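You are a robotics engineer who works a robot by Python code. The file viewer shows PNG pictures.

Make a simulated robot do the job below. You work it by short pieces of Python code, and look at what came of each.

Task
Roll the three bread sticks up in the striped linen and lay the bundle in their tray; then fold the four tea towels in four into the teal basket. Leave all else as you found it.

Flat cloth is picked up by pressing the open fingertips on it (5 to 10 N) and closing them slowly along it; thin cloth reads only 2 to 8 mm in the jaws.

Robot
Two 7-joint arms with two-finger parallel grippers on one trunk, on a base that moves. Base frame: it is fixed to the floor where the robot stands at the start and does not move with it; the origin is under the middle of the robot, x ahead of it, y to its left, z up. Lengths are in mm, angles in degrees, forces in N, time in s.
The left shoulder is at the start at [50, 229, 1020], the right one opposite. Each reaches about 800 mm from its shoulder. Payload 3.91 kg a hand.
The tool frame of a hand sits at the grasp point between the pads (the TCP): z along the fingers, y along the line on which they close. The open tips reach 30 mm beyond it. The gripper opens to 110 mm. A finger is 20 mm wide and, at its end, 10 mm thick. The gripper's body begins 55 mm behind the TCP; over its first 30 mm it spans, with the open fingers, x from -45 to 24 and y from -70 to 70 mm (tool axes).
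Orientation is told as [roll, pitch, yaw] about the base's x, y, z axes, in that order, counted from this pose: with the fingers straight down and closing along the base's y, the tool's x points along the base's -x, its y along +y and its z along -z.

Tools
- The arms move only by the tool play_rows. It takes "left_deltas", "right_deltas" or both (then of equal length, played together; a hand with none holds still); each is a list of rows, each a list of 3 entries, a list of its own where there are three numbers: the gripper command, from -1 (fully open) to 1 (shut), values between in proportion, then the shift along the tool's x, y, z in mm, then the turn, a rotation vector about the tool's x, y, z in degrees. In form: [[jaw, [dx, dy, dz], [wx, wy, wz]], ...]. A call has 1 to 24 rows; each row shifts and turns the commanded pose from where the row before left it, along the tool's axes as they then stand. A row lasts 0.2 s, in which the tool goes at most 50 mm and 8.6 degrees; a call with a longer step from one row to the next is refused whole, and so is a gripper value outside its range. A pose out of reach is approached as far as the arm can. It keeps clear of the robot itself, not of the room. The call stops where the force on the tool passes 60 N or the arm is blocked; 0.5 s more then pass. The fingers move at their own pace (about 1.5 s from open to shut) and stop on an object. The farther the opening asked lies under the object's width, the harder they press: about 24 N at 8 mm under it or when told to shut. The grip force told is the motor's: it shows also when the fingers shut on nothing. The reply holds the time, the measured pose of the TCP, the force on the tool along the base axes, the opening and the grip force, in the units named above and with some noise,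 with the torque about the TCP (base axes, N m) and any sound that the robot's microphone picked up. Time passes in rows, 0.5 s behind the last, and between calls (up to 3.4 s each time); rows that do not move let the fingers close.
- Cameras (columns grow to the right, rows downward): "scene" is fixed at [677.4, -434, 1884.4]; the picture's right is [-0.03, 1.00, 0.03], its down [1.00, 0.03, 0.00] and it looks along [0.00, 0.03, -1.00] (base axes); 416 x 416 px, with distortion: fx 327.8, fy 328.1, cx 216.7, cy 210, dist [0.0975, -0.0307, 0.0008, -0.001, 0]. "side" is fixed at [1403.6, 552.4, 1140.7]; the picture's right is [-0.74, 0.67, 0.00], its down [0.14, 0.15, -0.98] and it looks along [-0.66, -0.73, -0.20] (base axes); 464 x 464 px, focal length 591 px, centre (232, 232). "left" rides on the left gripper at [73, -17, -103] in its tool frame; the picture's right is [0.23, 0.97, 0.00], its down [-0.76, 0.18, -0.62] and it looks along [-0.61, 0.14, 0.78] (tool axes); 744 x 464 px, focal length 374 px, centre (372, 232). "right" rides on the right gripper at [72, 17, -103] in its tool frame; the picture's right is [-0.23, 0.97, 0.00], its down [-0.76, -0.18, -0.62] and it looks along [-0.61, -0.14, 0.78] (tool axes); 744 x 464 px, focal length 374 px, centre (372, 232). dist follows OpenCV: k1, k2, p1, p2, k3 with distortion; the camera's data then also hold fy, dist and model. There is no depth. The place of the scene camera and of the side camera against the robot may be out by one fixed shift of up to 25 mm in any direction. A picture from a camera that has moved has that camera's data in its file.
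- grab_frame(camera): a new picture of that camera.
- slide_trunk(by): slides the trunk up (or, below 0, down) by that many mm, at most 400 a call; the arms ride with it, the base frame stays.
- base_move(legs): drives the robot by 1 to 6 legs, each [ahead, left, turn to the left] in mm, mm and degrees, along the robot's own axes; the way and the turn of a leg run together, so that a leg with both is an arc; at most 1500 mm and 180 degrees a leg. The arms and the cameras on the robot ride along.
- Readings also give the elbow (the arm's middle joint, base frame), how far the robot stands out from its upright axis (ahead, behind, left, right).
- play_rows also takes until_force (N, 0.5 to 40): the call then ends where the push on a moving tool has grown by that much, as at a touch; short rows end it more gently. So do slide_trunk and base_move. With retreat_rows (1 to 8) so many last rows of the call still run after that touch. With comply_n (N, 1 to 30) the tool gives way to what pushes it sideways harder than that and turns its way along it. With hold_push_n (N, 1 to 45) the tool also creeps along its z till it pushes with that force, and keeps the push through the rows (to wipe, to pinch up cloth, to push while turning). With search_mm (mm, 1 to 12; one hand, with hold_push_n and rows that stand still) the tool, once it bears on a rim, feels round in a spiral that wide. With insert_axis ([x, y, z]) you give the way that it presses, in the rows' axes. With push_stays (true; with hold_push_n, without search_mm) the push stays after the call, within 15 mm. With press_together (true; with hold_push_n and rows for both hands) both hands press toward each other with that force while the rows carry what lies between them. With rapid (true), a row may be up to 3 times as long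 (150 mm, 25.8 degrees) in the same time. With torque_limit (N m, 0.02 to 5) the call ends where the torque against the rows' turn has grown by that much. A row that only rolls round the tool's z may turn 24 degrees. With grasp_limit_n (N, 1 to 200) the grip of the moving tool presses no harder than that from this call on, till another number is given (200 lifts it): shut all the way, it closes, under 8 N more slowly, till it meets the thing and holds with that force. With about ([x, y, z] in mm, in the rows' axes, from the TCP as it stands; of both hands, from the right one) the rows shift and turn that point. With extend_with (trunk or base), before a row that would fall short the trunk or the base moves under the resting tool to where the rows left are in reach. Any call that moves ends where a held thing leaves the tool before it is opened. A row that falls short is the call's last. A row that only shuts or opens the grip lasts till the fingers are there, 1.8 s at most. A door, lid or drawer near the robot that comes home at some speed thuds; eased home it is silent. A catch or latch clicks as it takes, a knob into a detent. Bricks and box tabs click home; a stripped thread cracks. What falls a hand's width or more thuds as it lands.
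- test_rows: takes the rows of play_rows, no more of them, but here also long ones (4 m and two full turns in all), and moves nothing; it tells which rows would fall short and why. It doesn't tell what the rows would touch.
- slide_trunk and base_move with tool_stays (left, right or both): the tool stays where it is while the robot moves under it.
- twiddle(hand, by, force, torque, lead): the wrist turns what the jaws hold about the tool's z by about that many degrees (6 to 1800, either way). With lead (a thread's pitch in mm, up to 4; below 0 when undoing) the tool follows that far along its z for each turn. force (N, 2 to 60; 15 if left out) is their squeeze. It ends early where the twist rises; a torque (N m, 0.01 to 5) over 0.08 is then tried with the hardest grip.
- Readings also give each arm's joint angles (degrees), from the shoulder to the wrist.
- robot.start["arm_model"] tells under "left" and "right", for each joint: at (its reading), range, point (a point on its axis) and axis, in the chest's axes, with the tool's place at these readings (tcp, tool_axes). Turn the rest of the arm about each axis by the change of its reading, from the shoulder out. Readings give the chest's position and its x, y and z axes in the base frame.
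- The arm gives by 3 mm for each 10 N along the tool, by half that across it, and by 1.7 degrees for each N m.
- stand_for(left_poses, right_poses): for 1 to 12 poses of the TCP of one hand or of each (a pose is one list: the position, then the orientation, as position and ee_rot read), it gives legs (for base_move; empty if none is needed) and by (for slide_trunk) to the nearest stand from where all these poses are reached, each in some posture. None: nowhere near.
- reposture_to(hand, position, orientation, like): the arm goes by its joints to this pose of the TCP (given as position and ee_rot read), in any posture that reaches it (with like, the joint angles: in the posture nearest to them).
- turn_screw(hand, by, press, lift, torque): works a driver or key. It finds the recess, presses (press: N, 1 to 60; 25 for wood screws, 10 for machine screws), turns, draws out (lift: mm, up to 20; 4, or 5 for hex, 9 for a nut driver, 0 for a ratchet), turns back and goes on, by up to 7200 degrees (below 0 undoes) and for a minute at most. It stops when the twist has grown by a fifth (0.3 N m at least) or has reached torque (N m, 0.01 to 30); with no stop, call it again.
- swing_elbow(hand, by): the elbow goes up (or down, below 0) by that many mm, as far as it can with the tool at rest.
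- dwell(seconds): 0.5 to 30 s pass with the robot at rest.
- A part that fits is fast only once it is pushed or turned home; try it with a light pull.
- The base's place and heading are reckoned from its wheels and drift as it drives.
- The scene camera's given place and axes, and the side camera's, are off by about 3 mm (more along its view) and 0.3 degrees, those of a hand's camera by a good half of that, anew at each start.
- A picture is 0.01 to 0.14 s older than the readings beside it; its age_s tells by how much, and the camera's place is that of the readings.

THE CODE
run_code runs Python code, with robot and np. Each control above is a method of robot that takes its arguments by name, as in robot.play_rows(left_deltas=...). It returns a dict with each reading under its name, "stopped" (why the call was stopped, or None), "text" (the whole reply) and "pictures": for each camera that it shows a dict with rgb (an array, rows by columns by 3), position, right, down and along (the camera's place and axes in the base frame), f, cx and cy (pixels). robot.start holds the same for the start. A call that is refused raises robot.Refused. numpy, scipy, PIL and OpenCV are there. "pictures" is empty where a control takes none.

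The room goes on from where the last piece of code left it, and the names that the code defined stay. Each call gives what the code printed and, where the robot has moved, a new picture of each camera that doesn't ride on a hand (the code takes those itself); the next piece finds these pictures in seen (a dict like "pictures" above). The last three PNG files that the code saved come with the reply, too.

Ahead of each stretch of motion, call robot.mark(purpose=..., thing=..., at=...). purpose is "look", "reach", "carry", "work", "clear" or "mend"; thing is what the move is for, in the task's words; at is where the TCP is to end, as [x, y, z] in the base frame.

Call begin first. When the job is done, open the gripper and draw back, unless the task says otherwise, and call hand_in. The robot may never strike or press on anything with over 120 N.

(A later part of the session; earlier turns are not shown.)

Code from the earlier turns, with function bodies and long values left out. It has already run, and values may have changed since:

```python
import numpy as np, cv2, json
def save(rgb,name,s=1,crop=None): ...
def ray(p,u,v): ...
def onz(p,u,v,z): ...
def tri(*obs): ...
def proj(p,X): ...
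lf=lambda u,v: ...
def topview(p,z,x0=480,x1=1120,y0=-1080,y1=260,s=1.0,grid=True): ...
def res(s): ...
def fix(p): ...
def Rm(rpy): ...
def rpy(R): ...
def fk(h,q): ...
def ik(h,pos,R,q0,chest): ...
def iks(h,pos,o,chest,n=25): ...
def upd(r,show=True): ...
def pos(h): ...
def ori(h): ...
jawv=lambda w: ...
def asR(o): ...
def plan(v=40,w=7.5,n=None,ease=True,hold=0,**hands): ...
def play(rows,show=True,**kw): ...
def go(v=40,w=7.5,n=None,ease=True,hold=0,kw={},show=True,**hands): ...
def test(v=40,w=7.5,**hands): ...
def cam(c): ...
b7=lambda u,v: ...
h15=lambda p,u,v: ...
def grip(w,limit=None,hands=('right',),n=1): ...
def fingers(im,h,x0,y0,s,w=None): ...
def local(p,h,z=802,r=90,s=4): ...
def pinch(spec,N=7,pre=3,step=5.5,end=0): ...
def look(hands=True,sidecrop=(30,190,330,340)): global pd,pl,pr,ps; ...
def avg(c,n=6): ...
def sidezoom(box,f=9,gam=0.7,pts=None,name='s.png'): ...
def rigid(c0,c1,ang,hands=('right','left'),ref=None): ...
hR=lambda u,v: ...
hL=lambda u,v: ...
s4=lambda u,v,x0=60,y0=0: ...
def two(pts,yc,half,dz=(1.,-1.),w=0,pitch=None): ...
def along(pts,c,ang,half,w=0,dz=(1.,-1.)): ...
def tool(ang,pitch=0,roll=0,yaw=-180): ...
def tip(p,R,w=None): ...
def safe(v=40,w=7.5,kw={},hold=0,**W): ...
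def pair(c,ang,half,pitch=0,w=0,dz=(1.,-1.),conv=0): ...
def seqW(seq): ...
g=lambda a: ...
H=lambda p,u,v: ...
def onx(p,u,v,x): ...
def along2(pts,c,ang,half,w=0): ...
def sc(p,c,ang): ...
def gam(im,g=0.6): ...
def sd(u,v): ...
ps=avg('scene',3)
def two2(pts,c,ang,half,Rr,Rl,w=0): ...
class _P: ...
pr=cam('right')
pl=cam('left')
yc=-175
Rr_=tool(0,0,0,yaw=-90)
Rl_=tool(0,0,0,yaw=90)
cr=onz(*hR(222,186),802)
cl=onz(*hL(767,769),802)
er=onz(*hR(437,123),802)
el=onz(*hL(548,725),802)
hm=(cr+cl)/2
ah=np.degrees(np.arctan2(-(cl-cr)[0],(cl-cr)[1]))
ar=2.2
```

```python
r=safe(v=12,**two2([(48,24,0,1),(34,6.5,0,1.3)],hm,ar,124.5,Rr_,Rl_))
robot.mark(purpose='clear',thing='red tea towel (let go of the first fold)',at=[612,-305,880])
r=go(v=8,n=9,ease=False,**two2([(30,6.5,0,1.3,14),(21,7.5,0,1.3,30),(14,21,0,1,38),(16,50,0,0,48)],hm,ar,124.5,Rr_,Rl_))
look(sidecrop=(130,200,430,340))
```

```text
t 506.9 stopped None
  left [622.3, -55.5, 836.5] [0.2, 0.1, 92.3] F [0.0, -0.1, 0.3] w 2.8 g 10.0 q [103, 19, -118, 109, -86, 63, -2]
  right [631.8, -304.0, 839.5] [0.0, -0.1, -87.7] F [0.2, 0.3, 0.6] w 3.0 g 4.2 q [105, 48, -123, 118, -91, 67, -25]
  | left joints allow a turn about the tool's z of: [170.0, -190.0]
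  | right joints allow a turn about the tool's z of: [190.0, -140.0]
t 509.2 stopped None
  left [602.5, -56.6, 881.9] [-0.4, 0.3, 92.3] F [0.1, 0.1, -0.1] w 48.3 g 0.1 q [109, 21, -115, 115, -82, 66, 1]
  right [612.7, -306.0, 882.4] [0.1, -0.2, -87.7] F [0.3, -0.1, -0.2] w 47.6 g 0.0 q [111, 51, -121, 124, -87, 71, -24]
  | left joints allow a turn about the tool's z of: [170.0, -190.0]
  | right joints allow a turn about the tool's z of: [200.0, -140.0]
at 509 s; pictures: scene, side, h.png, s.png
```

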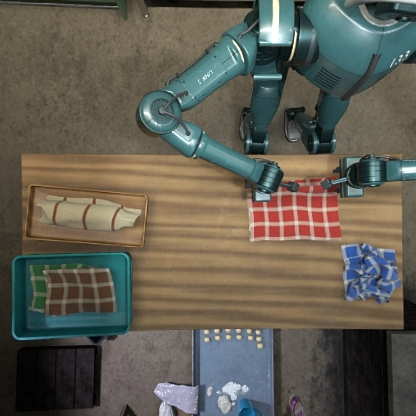

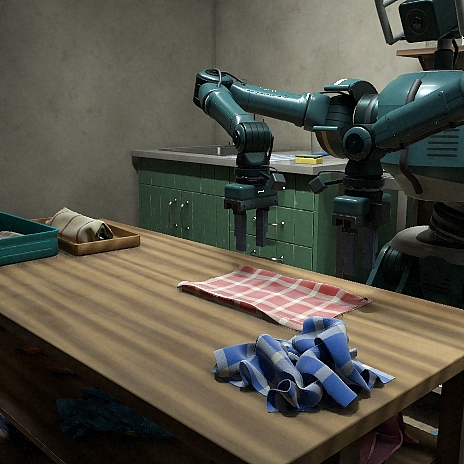

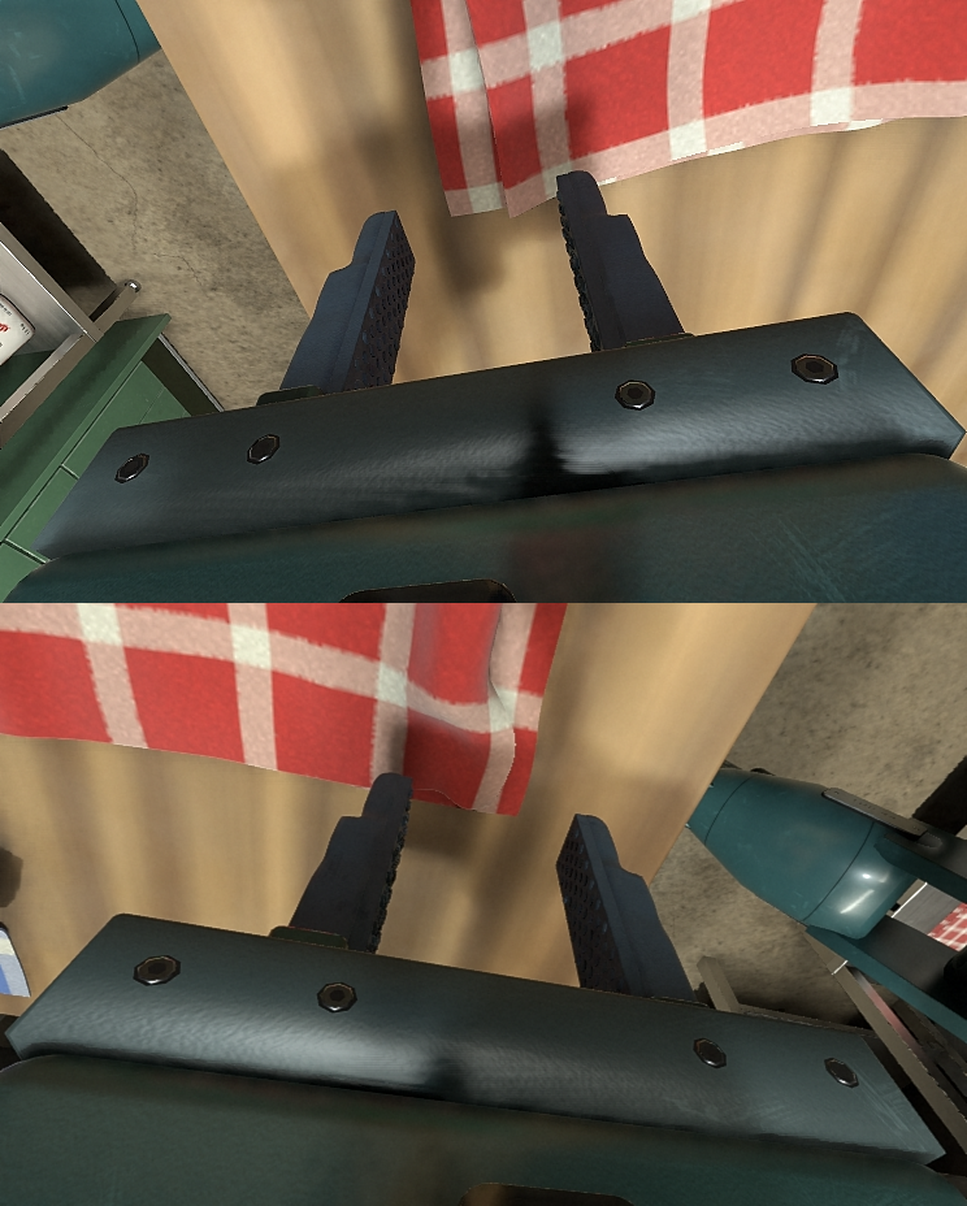

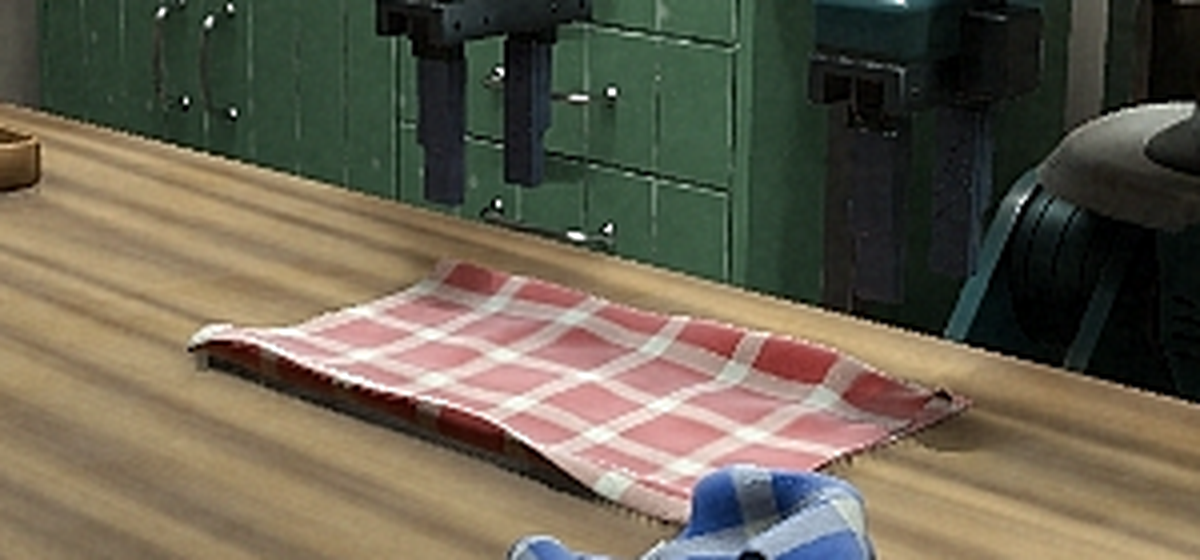

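```python
robot.mark(purpose='reach',thing='red tea towel (middle of the strip, both edges)',at=[622,-178,836])
a2=5.0;u=np.array([np.cos(np.radians(a2)),np.sin(np.radians(a2)),0]);c0=np.array([594,-181,0])
pn=c0+27*u;pf=c0+185*u
r=safe(v=30,right=[([614,-262,892],Rm([0,0,-128]),60),(pn+[0,-6,882],tool(a2+4),68),(pn+[0,0,862],tool(a2),68)],
 left=[([715,-80,900],Rm([0,0,138]),60),(pf+[0,5,882],tool(a2-4),68),(pf+[0,0,860],tool(a2),68)])
look(hands=False,sidecrop=(130,200,430,340))
a=fingers(topview(pr,805,570,700,-350,0,2.6),'right',570,-350,2.6);b=fingers(topview(pl,807,700,830,-350,0,2.6),'left',700,-350,2.6)
save(np.vstack([a,b]),'a.png',1.2)
```

```text
t 512.6 stopped None
  left [779.4, -164.4, 858.8] [-0.4, -0.2, -175.1] F [-0.1, 0.0, 0.1] w 67.8 g 0.0 q [96, -10, -117, 48, -66, 74, 58]
  right [621.8, -178.6, 861.9] [-0.1, -0.2, -175.3] F [0.2, 0.2, 0.2] w 66.5 g 0.0 q [107, 25, -118, 114, -84, 65, 78]
  | left joints allow a turn about the tool's z of: [230.0, -120.0]
  | right joints allow a turn about the tool's z of: [110.0, -250.0]
at 513 s; pictures: scene, side, s.png, a.png
```

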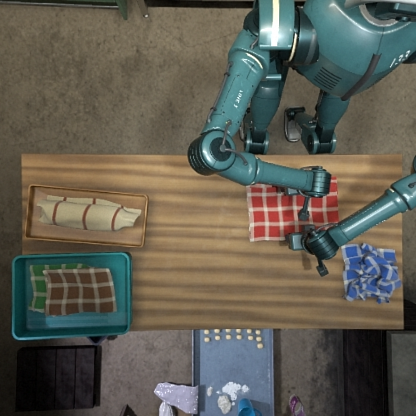

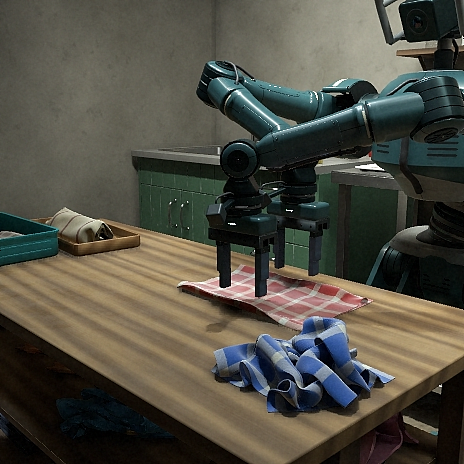

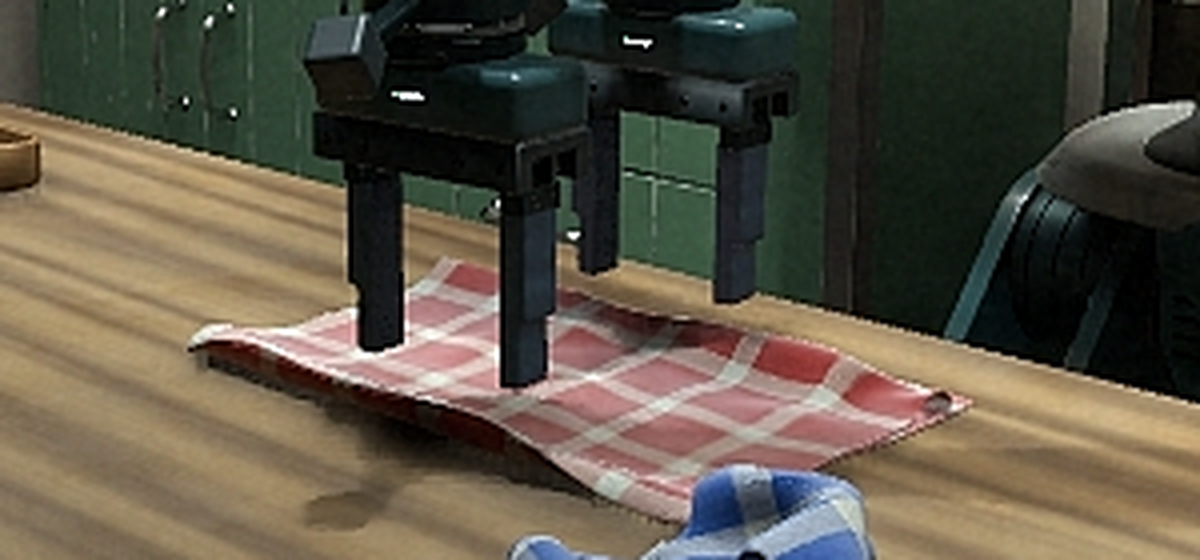

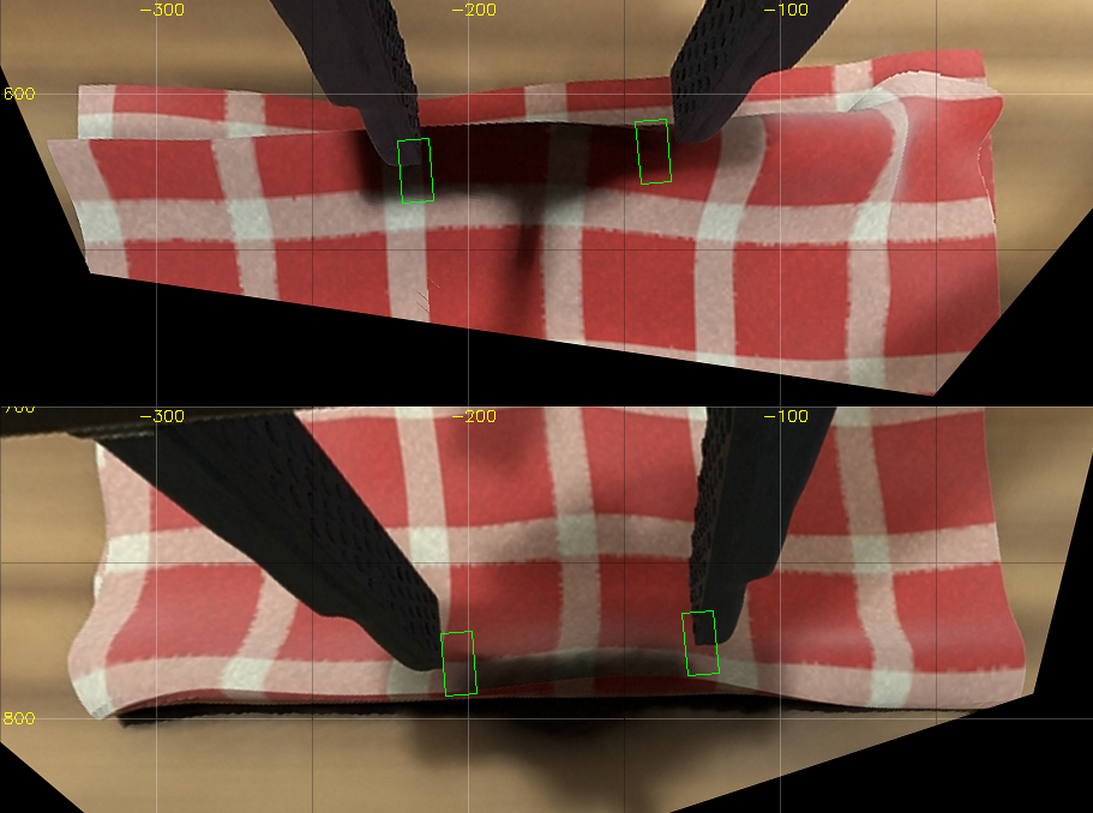

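```python
robot.mark(purpose='reach',thing='red tea towel (pinch the middle at both edges)',at=[626,-179,834])
a2=3.8
r=go(v=9,right=[([606,-180,846],tool(a2),68),([615,-180,841],tool(a2),68),([625,-179.5,838],tool(a2),68)],left=[([782,-168,846],tool(a2),68),([783,-169,839],tool(a2),68),([783,-169,835],tool(a2),68)])
p0=cam('right')
r=pinch(dict(right=[0,0,0],left=[0,0,0]),N=10,pre=4)
look(hands=False,sidecrop=(130,200,430,340))
save(np.vstack([p0['rgb'][:300],pr['rgb'][:300],pl['rgb'][:300]]),'h.png',1.3)
```

```text
t 514.4 stopped None
  left [782.9, -168.8, 836.1] [-0.2, -0.2, -176.0] F [0.0, 0.0, 1.2] w 67.8 g 0.0 q [93, -12, -118, 44, -67, 73, 56]
  right [624.6, -178.5, 839.0] [-0.1, 0.1, -176.0] F [0.2, 0.1, -0.1] w 66.5 g 0.2 q [105, 24, -121, 112, -86, 62, 79]
  | left joints allow a turn about the tool's z of: [230.0, -120.0]
  | right joints allow a turn about the tool's z of: [90.0, -250.0]
t 525.2 stopped None
  left [783.2, -169.3, 830.7] [0.3, 0.1, -176.3] F [0.7, 0.6, 9.4] w 4.2 g 7.1 q [92, -12, -118, 44, -68, 72, 56]
  right [625.2, -178.0, 833.8] [-0.1, 0.7, -176.2] F [0.1, 0.3, 10.3] w 5.4 g 24.5 q [104, 24, -121, 112, -88, 62, 80]
  | left joints allow a turn about the tool's z of: [230.0, -120.0]
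  | right joints allow a turn about the tool's z of: [90.0, -250.0]
at 525 s; pictures: scene, side, s.png, h.png
```

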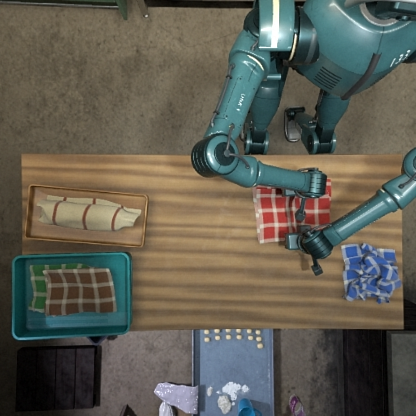

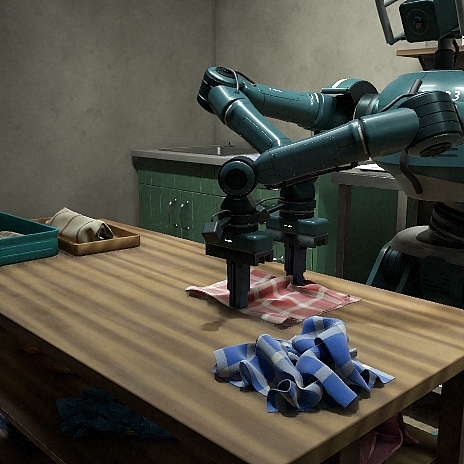

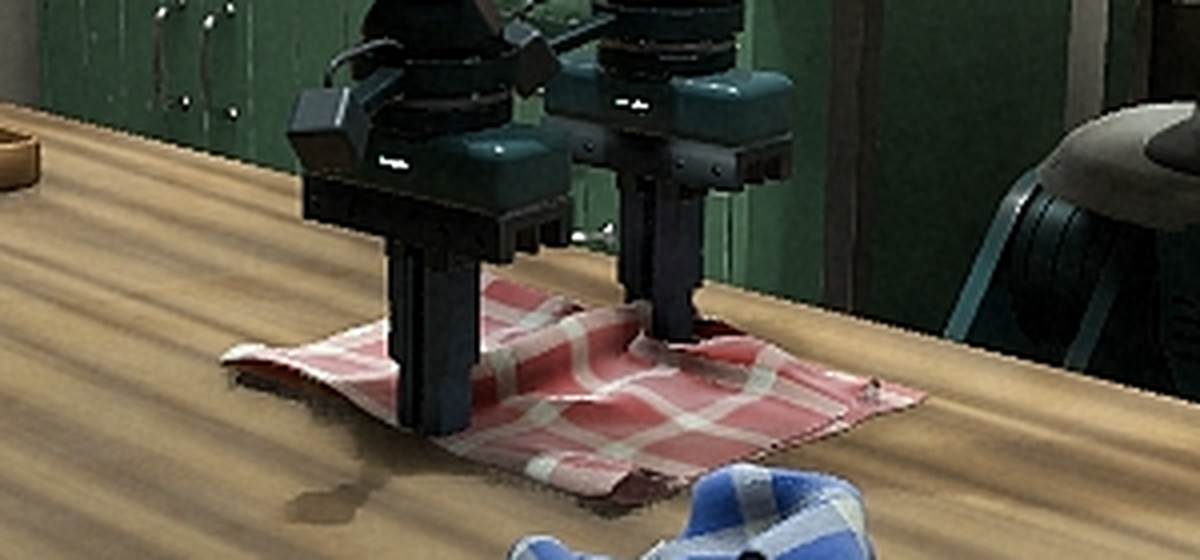

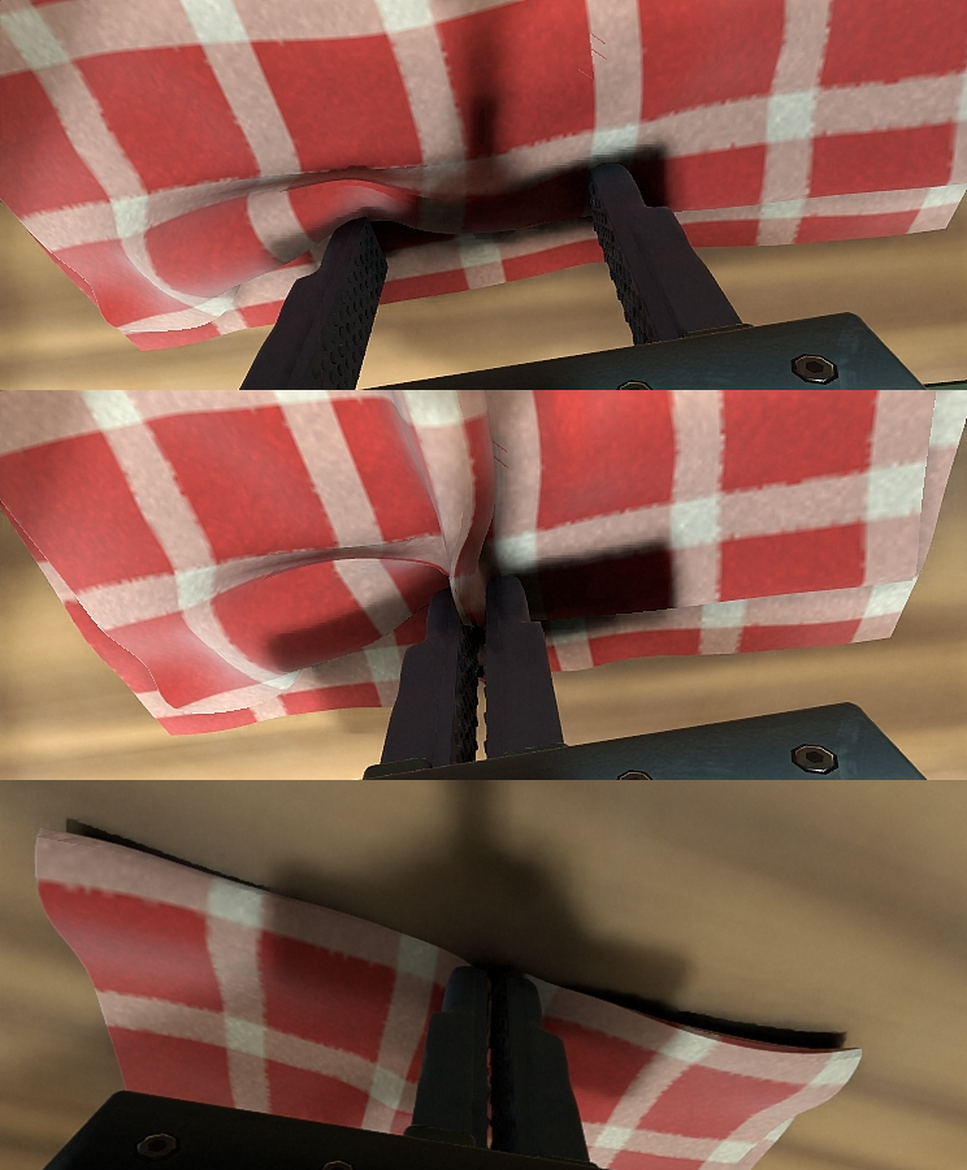

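```python
robot.mark(purpose='work',thing='red tea towel (second fold: halves fall together)',at=[800,-220,1040])
cb=(pos('left')+pos('right'))/2*[1,1,0];hf=78.3
seq=[pair(cb+[0,0,900],a2,78.8),pair([705,-170,945],a2+4,hf),pair([730,-155,980],45,hf),pair([775,-140,998],80,hf,-12),pair([820,-130,1004],90,hf,-24)]
r=safe(v=24,w=6.5,**seqW(seq))
look(sidecrop=(110,100,410,340))
```

```text
t 530.1 stopped None
  left [807.1, -52.3, 1025.4] [23.9, 0.0, -89.9] F [-0.4, -0.4, 0.0] w 4.0 g 6.6 q [127, 11, -127, 83, -70, 59, 152]
  right [809.2, -208.8, 1026.7] [23.4, 0.1, -89.8] F [0.5, 1.1, -0.5] w 5.2 g 24.2 q [112, 27, -103, 87, -91, 76, -30]
  | left joints allow a turn about the tool's z of: [320.0, -20.0]
  | right joints allow a turn about the tool's z of: [200.0, -140.0]
at 530 s; pictures: scene, side, h.png, s.png
```

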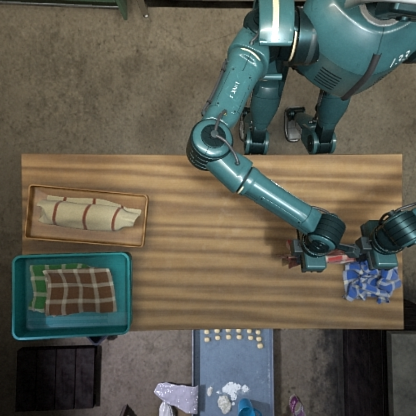

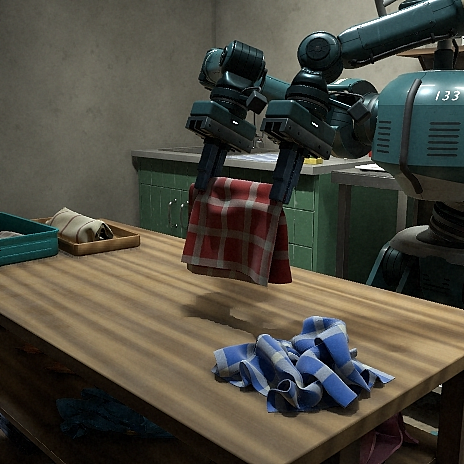

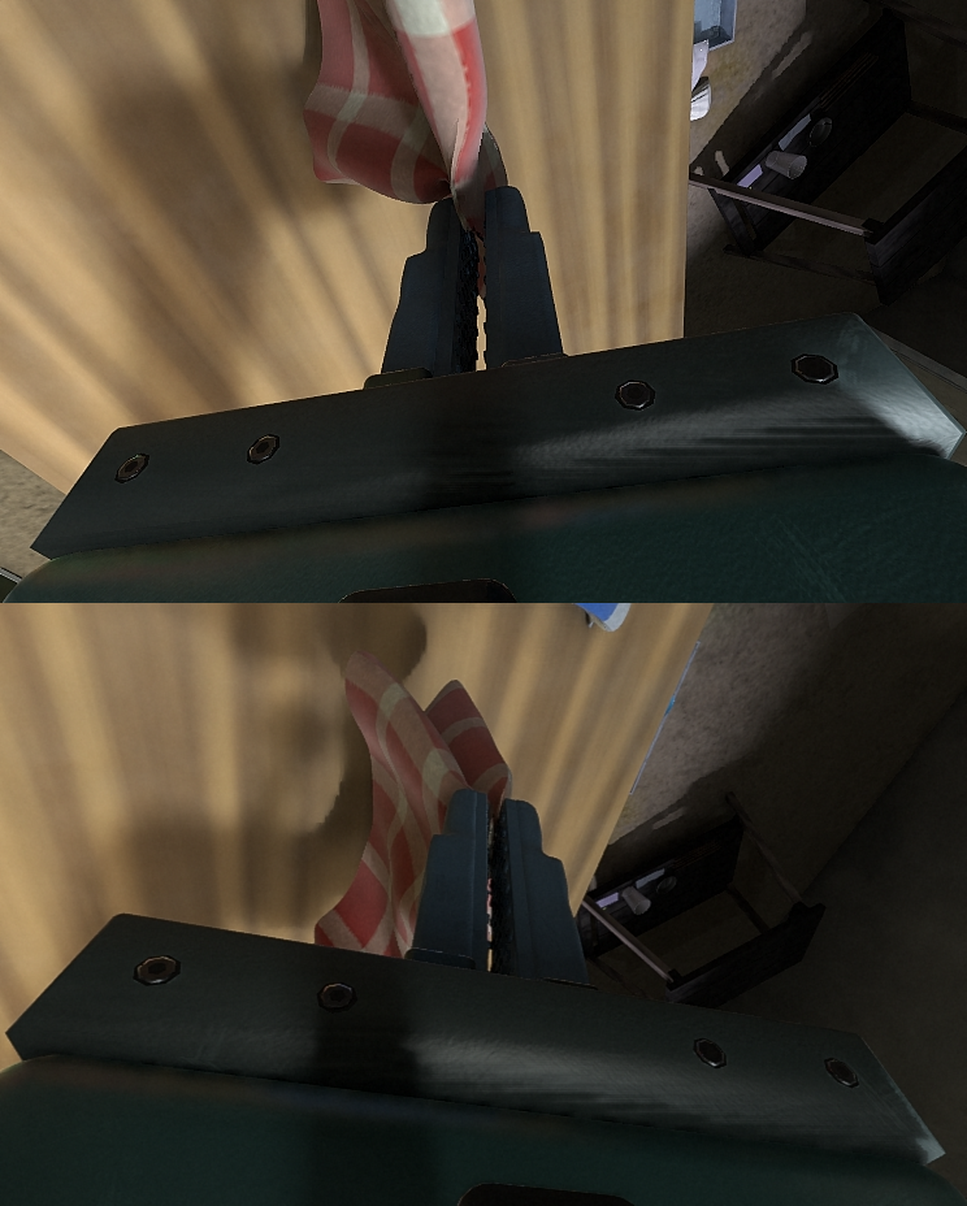

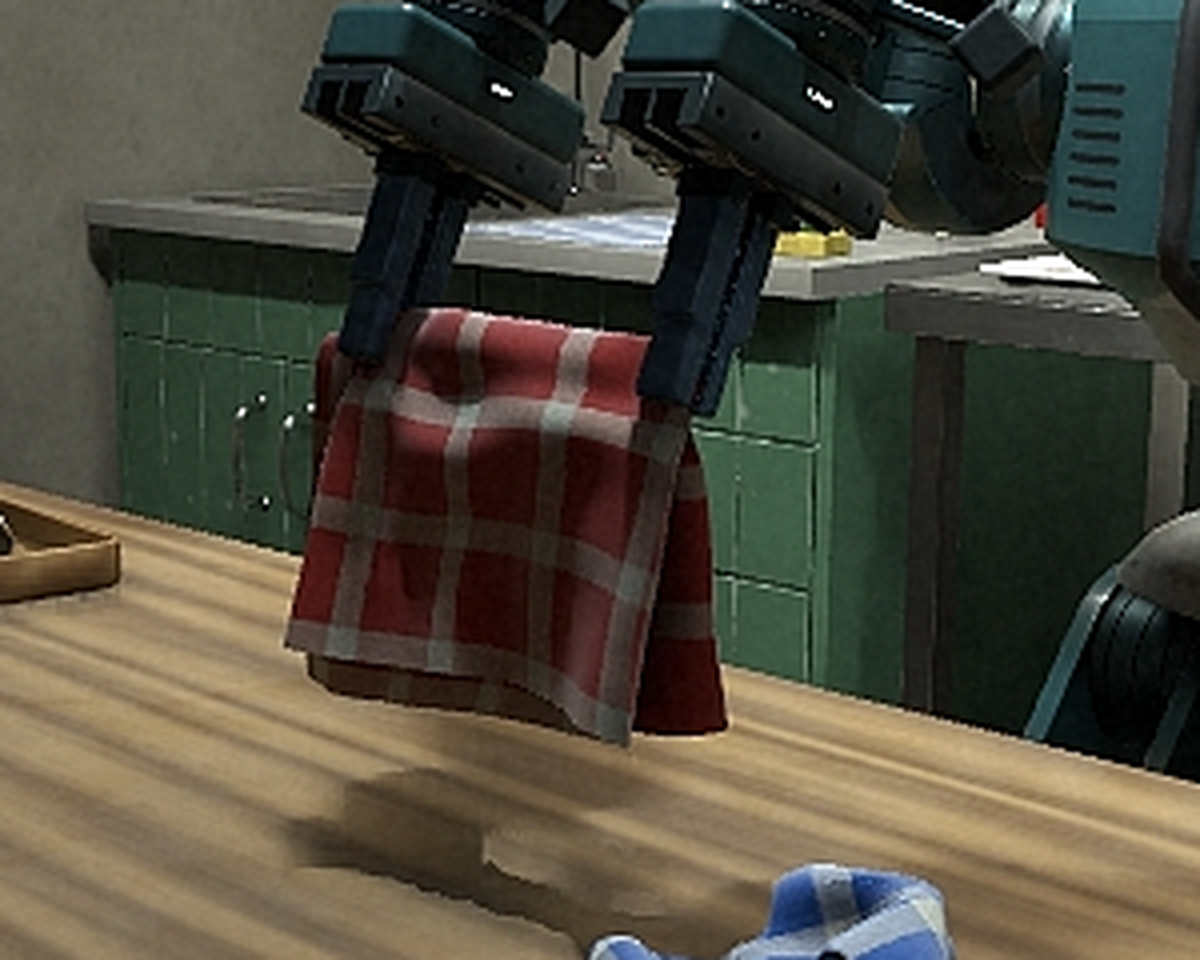

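```python
robot.mark(purpose='carry',thing='red tea towel, folded in four, to the teal basket',at=[915,-935,1050])
r=safe(v=24,w=6.5,**seqW([pair([888,-130,1026],90,hf,-38)]))
if r and not r['stopped']:
    r=robot.base_move(legs=[[40,-730,0]]);upd(r);print([l for l in r['text'].split('\n') if 'heading' in l])
look(sidecrop=(0,100,250,300))
save(topview(ps,825,780,1120,-1060,-600,2.2),'b.png',1)
```

```text
t 531.9 stopped None
  left [870.2, -51.9, 1049.4] [38.1, 0.0, -90.0] F [-0.6, -0.6, 0.1] w 4.0 g 7.3 q [126, 8, -130, 76, -81, 51, 156]
  right [870.0, -208.6, 1050.6] [38.0, -0.1, -90.0] F [1.0, 0.8, -0.1] w 5.1 g 24.2 q [112, 24, -106, 82, -102, 66, -28]
  | left joints allow a turn about the tool's z of: [320.0, -20.0]
  | right joints allow a turn about the tool's z of: [230.0, -140.0]
t 538.6 stopped None
  left [907.9, -768.9, 1049.0] [38.1, 0.0, -90.8] F [-0.6, -0.4, 0.1] w 4.0 g 6.9 q [126, 8, -130, 76, -81, 51, 156]
  right [905.4, -925.1, 1050.5] [37.9, -0.1, -90.8] F [0.7, 0.5, -0.3] w 5.1 g 23.9 q [112, 24, -106, 82, -102, 67, -28]
['robot x, y, heading: [277.3, -812.7, -0.8]']
at 539 s; pictures: scene, side, h.png, s.png, b.png
```

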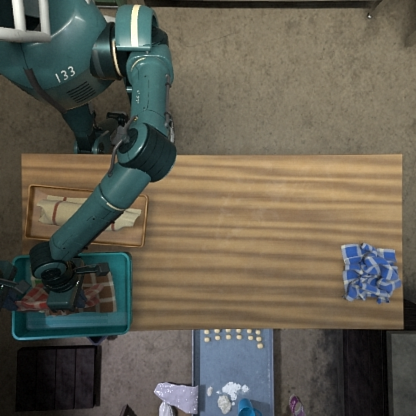

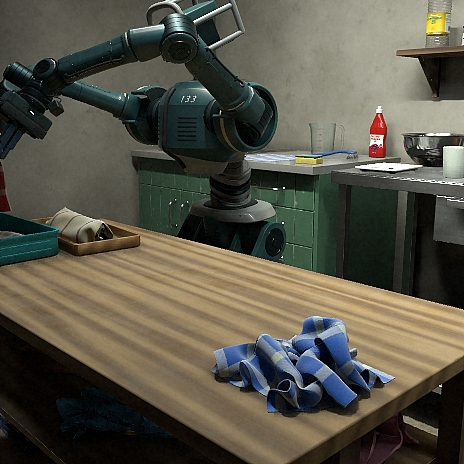

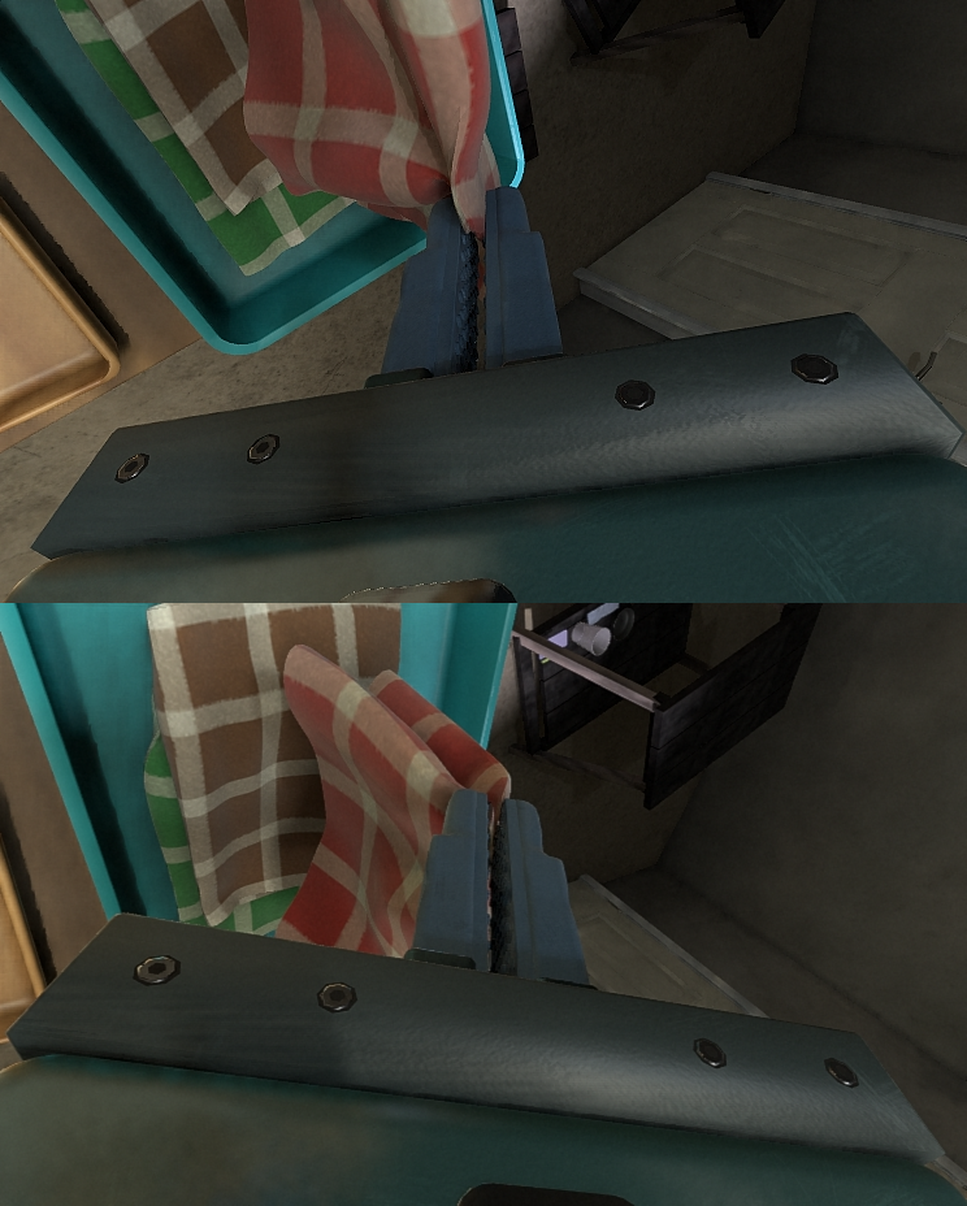

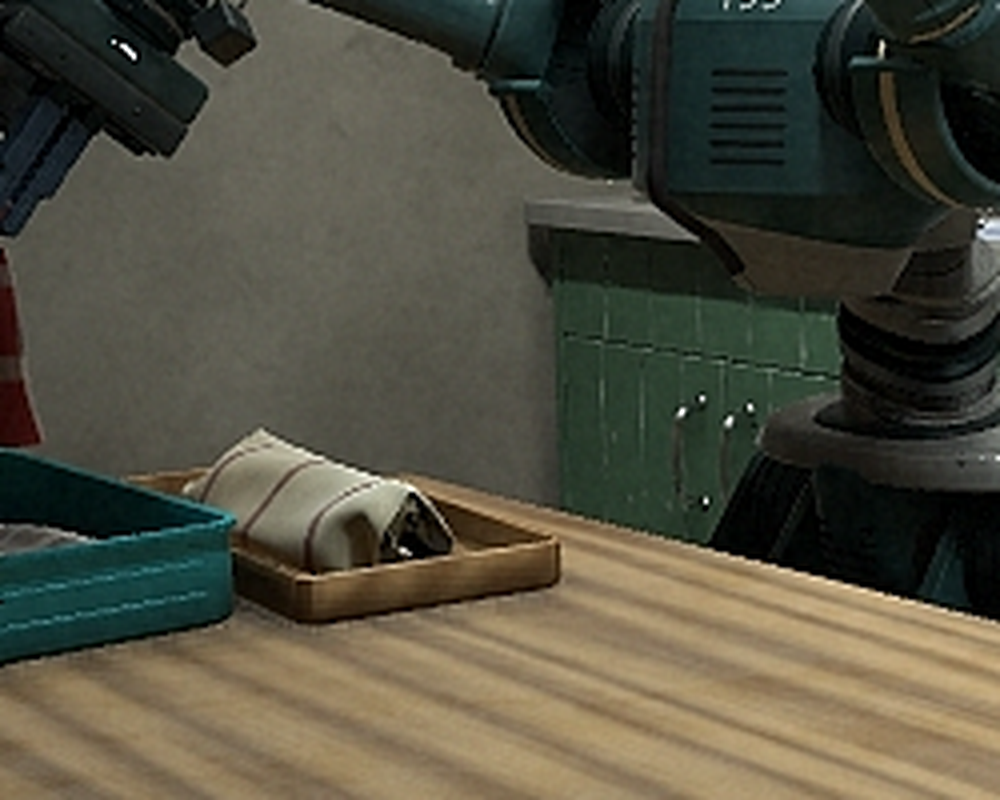

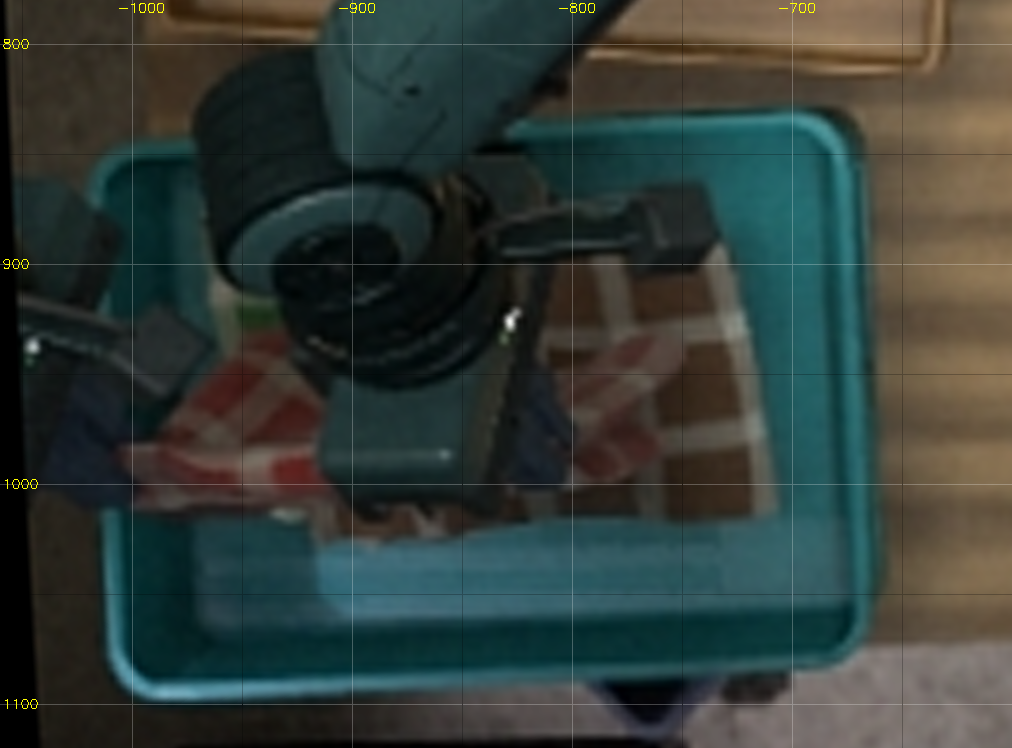

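```python
for nm,f,uv,z in [('green near -y',hR,(246,275),812),('brown near -y',hR,(236,215),828),('brown near',hR,(85,5),830),('brown near -y L',hL,(214,926),828),('brown near +y',hL,(150,607),835),('brown far +y',hL,(400,607),830),
  ('rim near -y',hR,(225,347),865),('rim near',hR,(5,90),865),('rim -y',hR,(420,245),865),('rim far',hR,(517,160),865),('rim far2',hR,(485,5),865),('rim near L',hL,(15,640),865),('rim far L',hL,(510,610),865)]:
    print(nm,onz(*f(*uv),z).round(0))
print('brown corner',tri(hR(236,215),hL(214,926)))
print('brown crossing 1',tri(hR(188,135),hL(203,860)),'2',tri(hR(133,50),hL(191,789)))
```

```text
green near -y [  862. -1000.   812.]
brown near -y [ 876. -956.  828.]
brown near [ 870. -843.  830.]
brown near -y L [ 885. -964.  828.]
brown near +y [ 880. -760.  835.]
brown far +y [1010. -750.  830.]
rim near -y [  830. -1009.   865.]
rim near [ 827. -862.  865.]
rim -y [  966. -1018.   865.]
rim far [1061. -999.  865.]
rim far2 [1061. -897.  865.]
rim near L [ 830. -768.  865.]
rim far L [1066. -738.  865.]
brown corner (array([ 878.8, -950.5,  843.9]), [3.4, 3.4])
brown crossing 1 (array([ 881.3, -906.2,  828.6]), [3.7, 3.7]) 2 (array([ 882.8, -863.6,  814.3]), [4.8, 4.8])
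at 539 s; pictures: none, as the robot has not moved
```

```python
yc=-870
robot.mark(purpose='carry',thing='red tea towel into the teal basket',at=[884,-948,879])
seq=[pair([975,yc+6,1015],90.5,hf,-46),pair([1002,yc+2,985],91,hf,-49),pair([996,yc+2,955],91,hf,-46),pair([947,yc,900],91,hf,-37),pair([898,yc-1,853],91,hf,-29)]
r=safe(v=18,w=6,**seqW(seq))
look(sidecrop=None)
```

```text
t 543.0 stopped None
  left [882.5, -793.1, 878.9] [28.7, -0.2, -89.2] F [-0.1, -0.7, 0.2] w 4.0 g 6.8 q [101, 8, -119, 75, -101, 57, 166]
  right [885.1, -949.9, 880.1] [29.2, 0.2, -89.1] F [0.7, 0.8, -0.1] w 5.1 g 24.2 q [97, 28, -111, 84, -109, 57, -26]
  | left joints allow a turn about the tool's z of: [340.0, -10.0]
  | right joints allow a turn about the tool's z of: [230.0, -150.0]
at 543 s; pictures: scene, side, h.png
```

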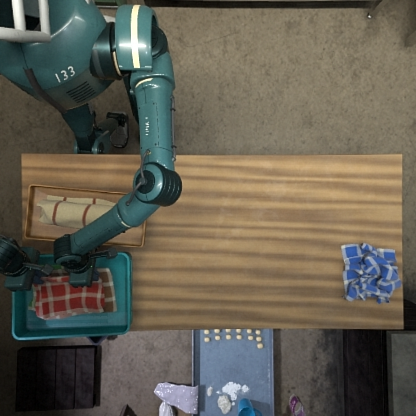

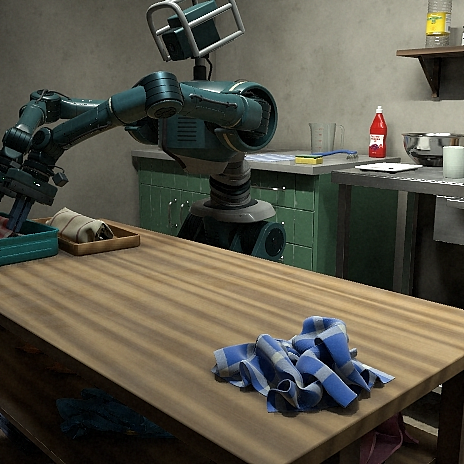

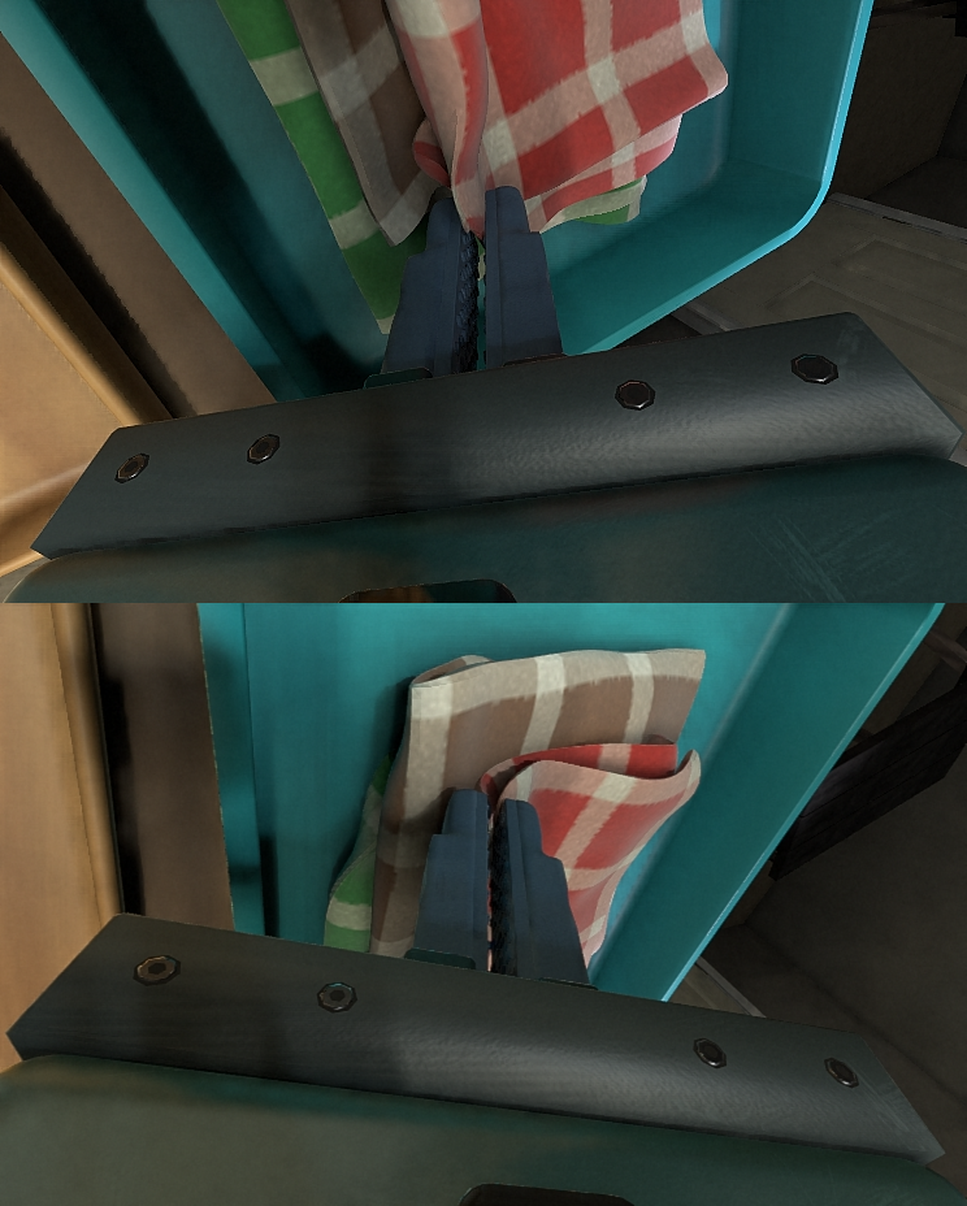

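```python
robot.mark(purpose='clear',thing='red tea towel (let go in the basket)',at=[845,-950,955])
seq=[pair([890,yc-1,849],91,hf,-30,w=16),pair([882,yc-1,851],91,hf,-30,w=30),pair([872,yc-1,874],91,hf,-25,w=32),pair([850,yc+2,922],91,hf+4,-14,w=36)]
r=play(plan(v=[4,6,14,26],**seqW(seq),ease=False))
look(hands=False,sidecrop=None)
if not r['stopped']:
    robot.mark(purpose='reach',thing='blue tea towel, near right corner',at=[812,0,930])
    r=safe(v=40,w=8,right=[([822,-915,965],Rm([0,0,-90]),40),([808,-840,955],Rm([0,0,-90]),40),([802,-785,935],Rm([0,0,-90]),40)],
     left=[([815,-700,985],Rm([0,0,215]),40),([795,-610,980],Rm([0,0,155]),40),([790,-550,960],Rm([0,0,103]),40)])
    if r and not r['stopped']:
        r=robot.base_move(legs=[[-8,785,0.8]]);upd(r);print([l for l in r['text'].split('\n') if 'heading' in l])
look(sidecrop=(190,280,420,430))
save(topview(ps,835,780,1120,-1060,-600,2.2),'b.png',1)
```

```text
t 545.6 stopped None
  left [840.1, -786.6, 950.1] [14.2, 0.0, -88.9] F [-0.2, 0.1, 0.1] w 37.1 g 0.2 q [106, 12, -109, 76, -84, 73, 154]
  right [844.5, -949.2, 952.3] [13.7, -0.3, -88.9] F [0.5, 0.1, -0.1] w 37.0 g 0.0 q [105, 28, -106, 83, -87, 74, -37]
  | left joints allow a turn about the tool's z of: [320.0, -20.0]
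  | right joints allow a turn about the tool's z of: [210.0, -130.0]
t 550.6 stopped None
  left [790.0, -549.4, 961.0] [-0.1, 0.0, 103.3] F [0.1, 0.0, -0.2] w 40.1 g 0.1 q [102, 49, -98, 90, -82, 91, -35]
  right [802.6, -785.5, 934.6] [-0.1, -0.1, -90.0] F [0.2, -0.1, -0.1] w 40.0 g 0.1 q [100, 1, -103, 63, -75, 83, -31]
  | left joints allow a turn about the tool's z of: [130.0, -210.0]
  | right joints allow a turn about the tool's z of: [210.0, -140.0]
t 557.9 stopped None
  left [790.4, 228.3, 960.6] [0.0, 0.0, 103.5] F [0.1, 0.1, -0.1] w 40.1 g 0.0 q [102, 48, -98, 90, -82, 91, -35]
  right [803.4, -7.9, 935.0] [0.0, -0.1, -89.9] F [0.3, 0.4, -0.3] w 40.0 g 0.0 q [100, 1, -103, 63, -75, 83, -31]
['robot x, y, heading: [279.0, -34.9, -0.8]']
at 558 s; pictures: scene, side, h.png, s.png, b.png
```

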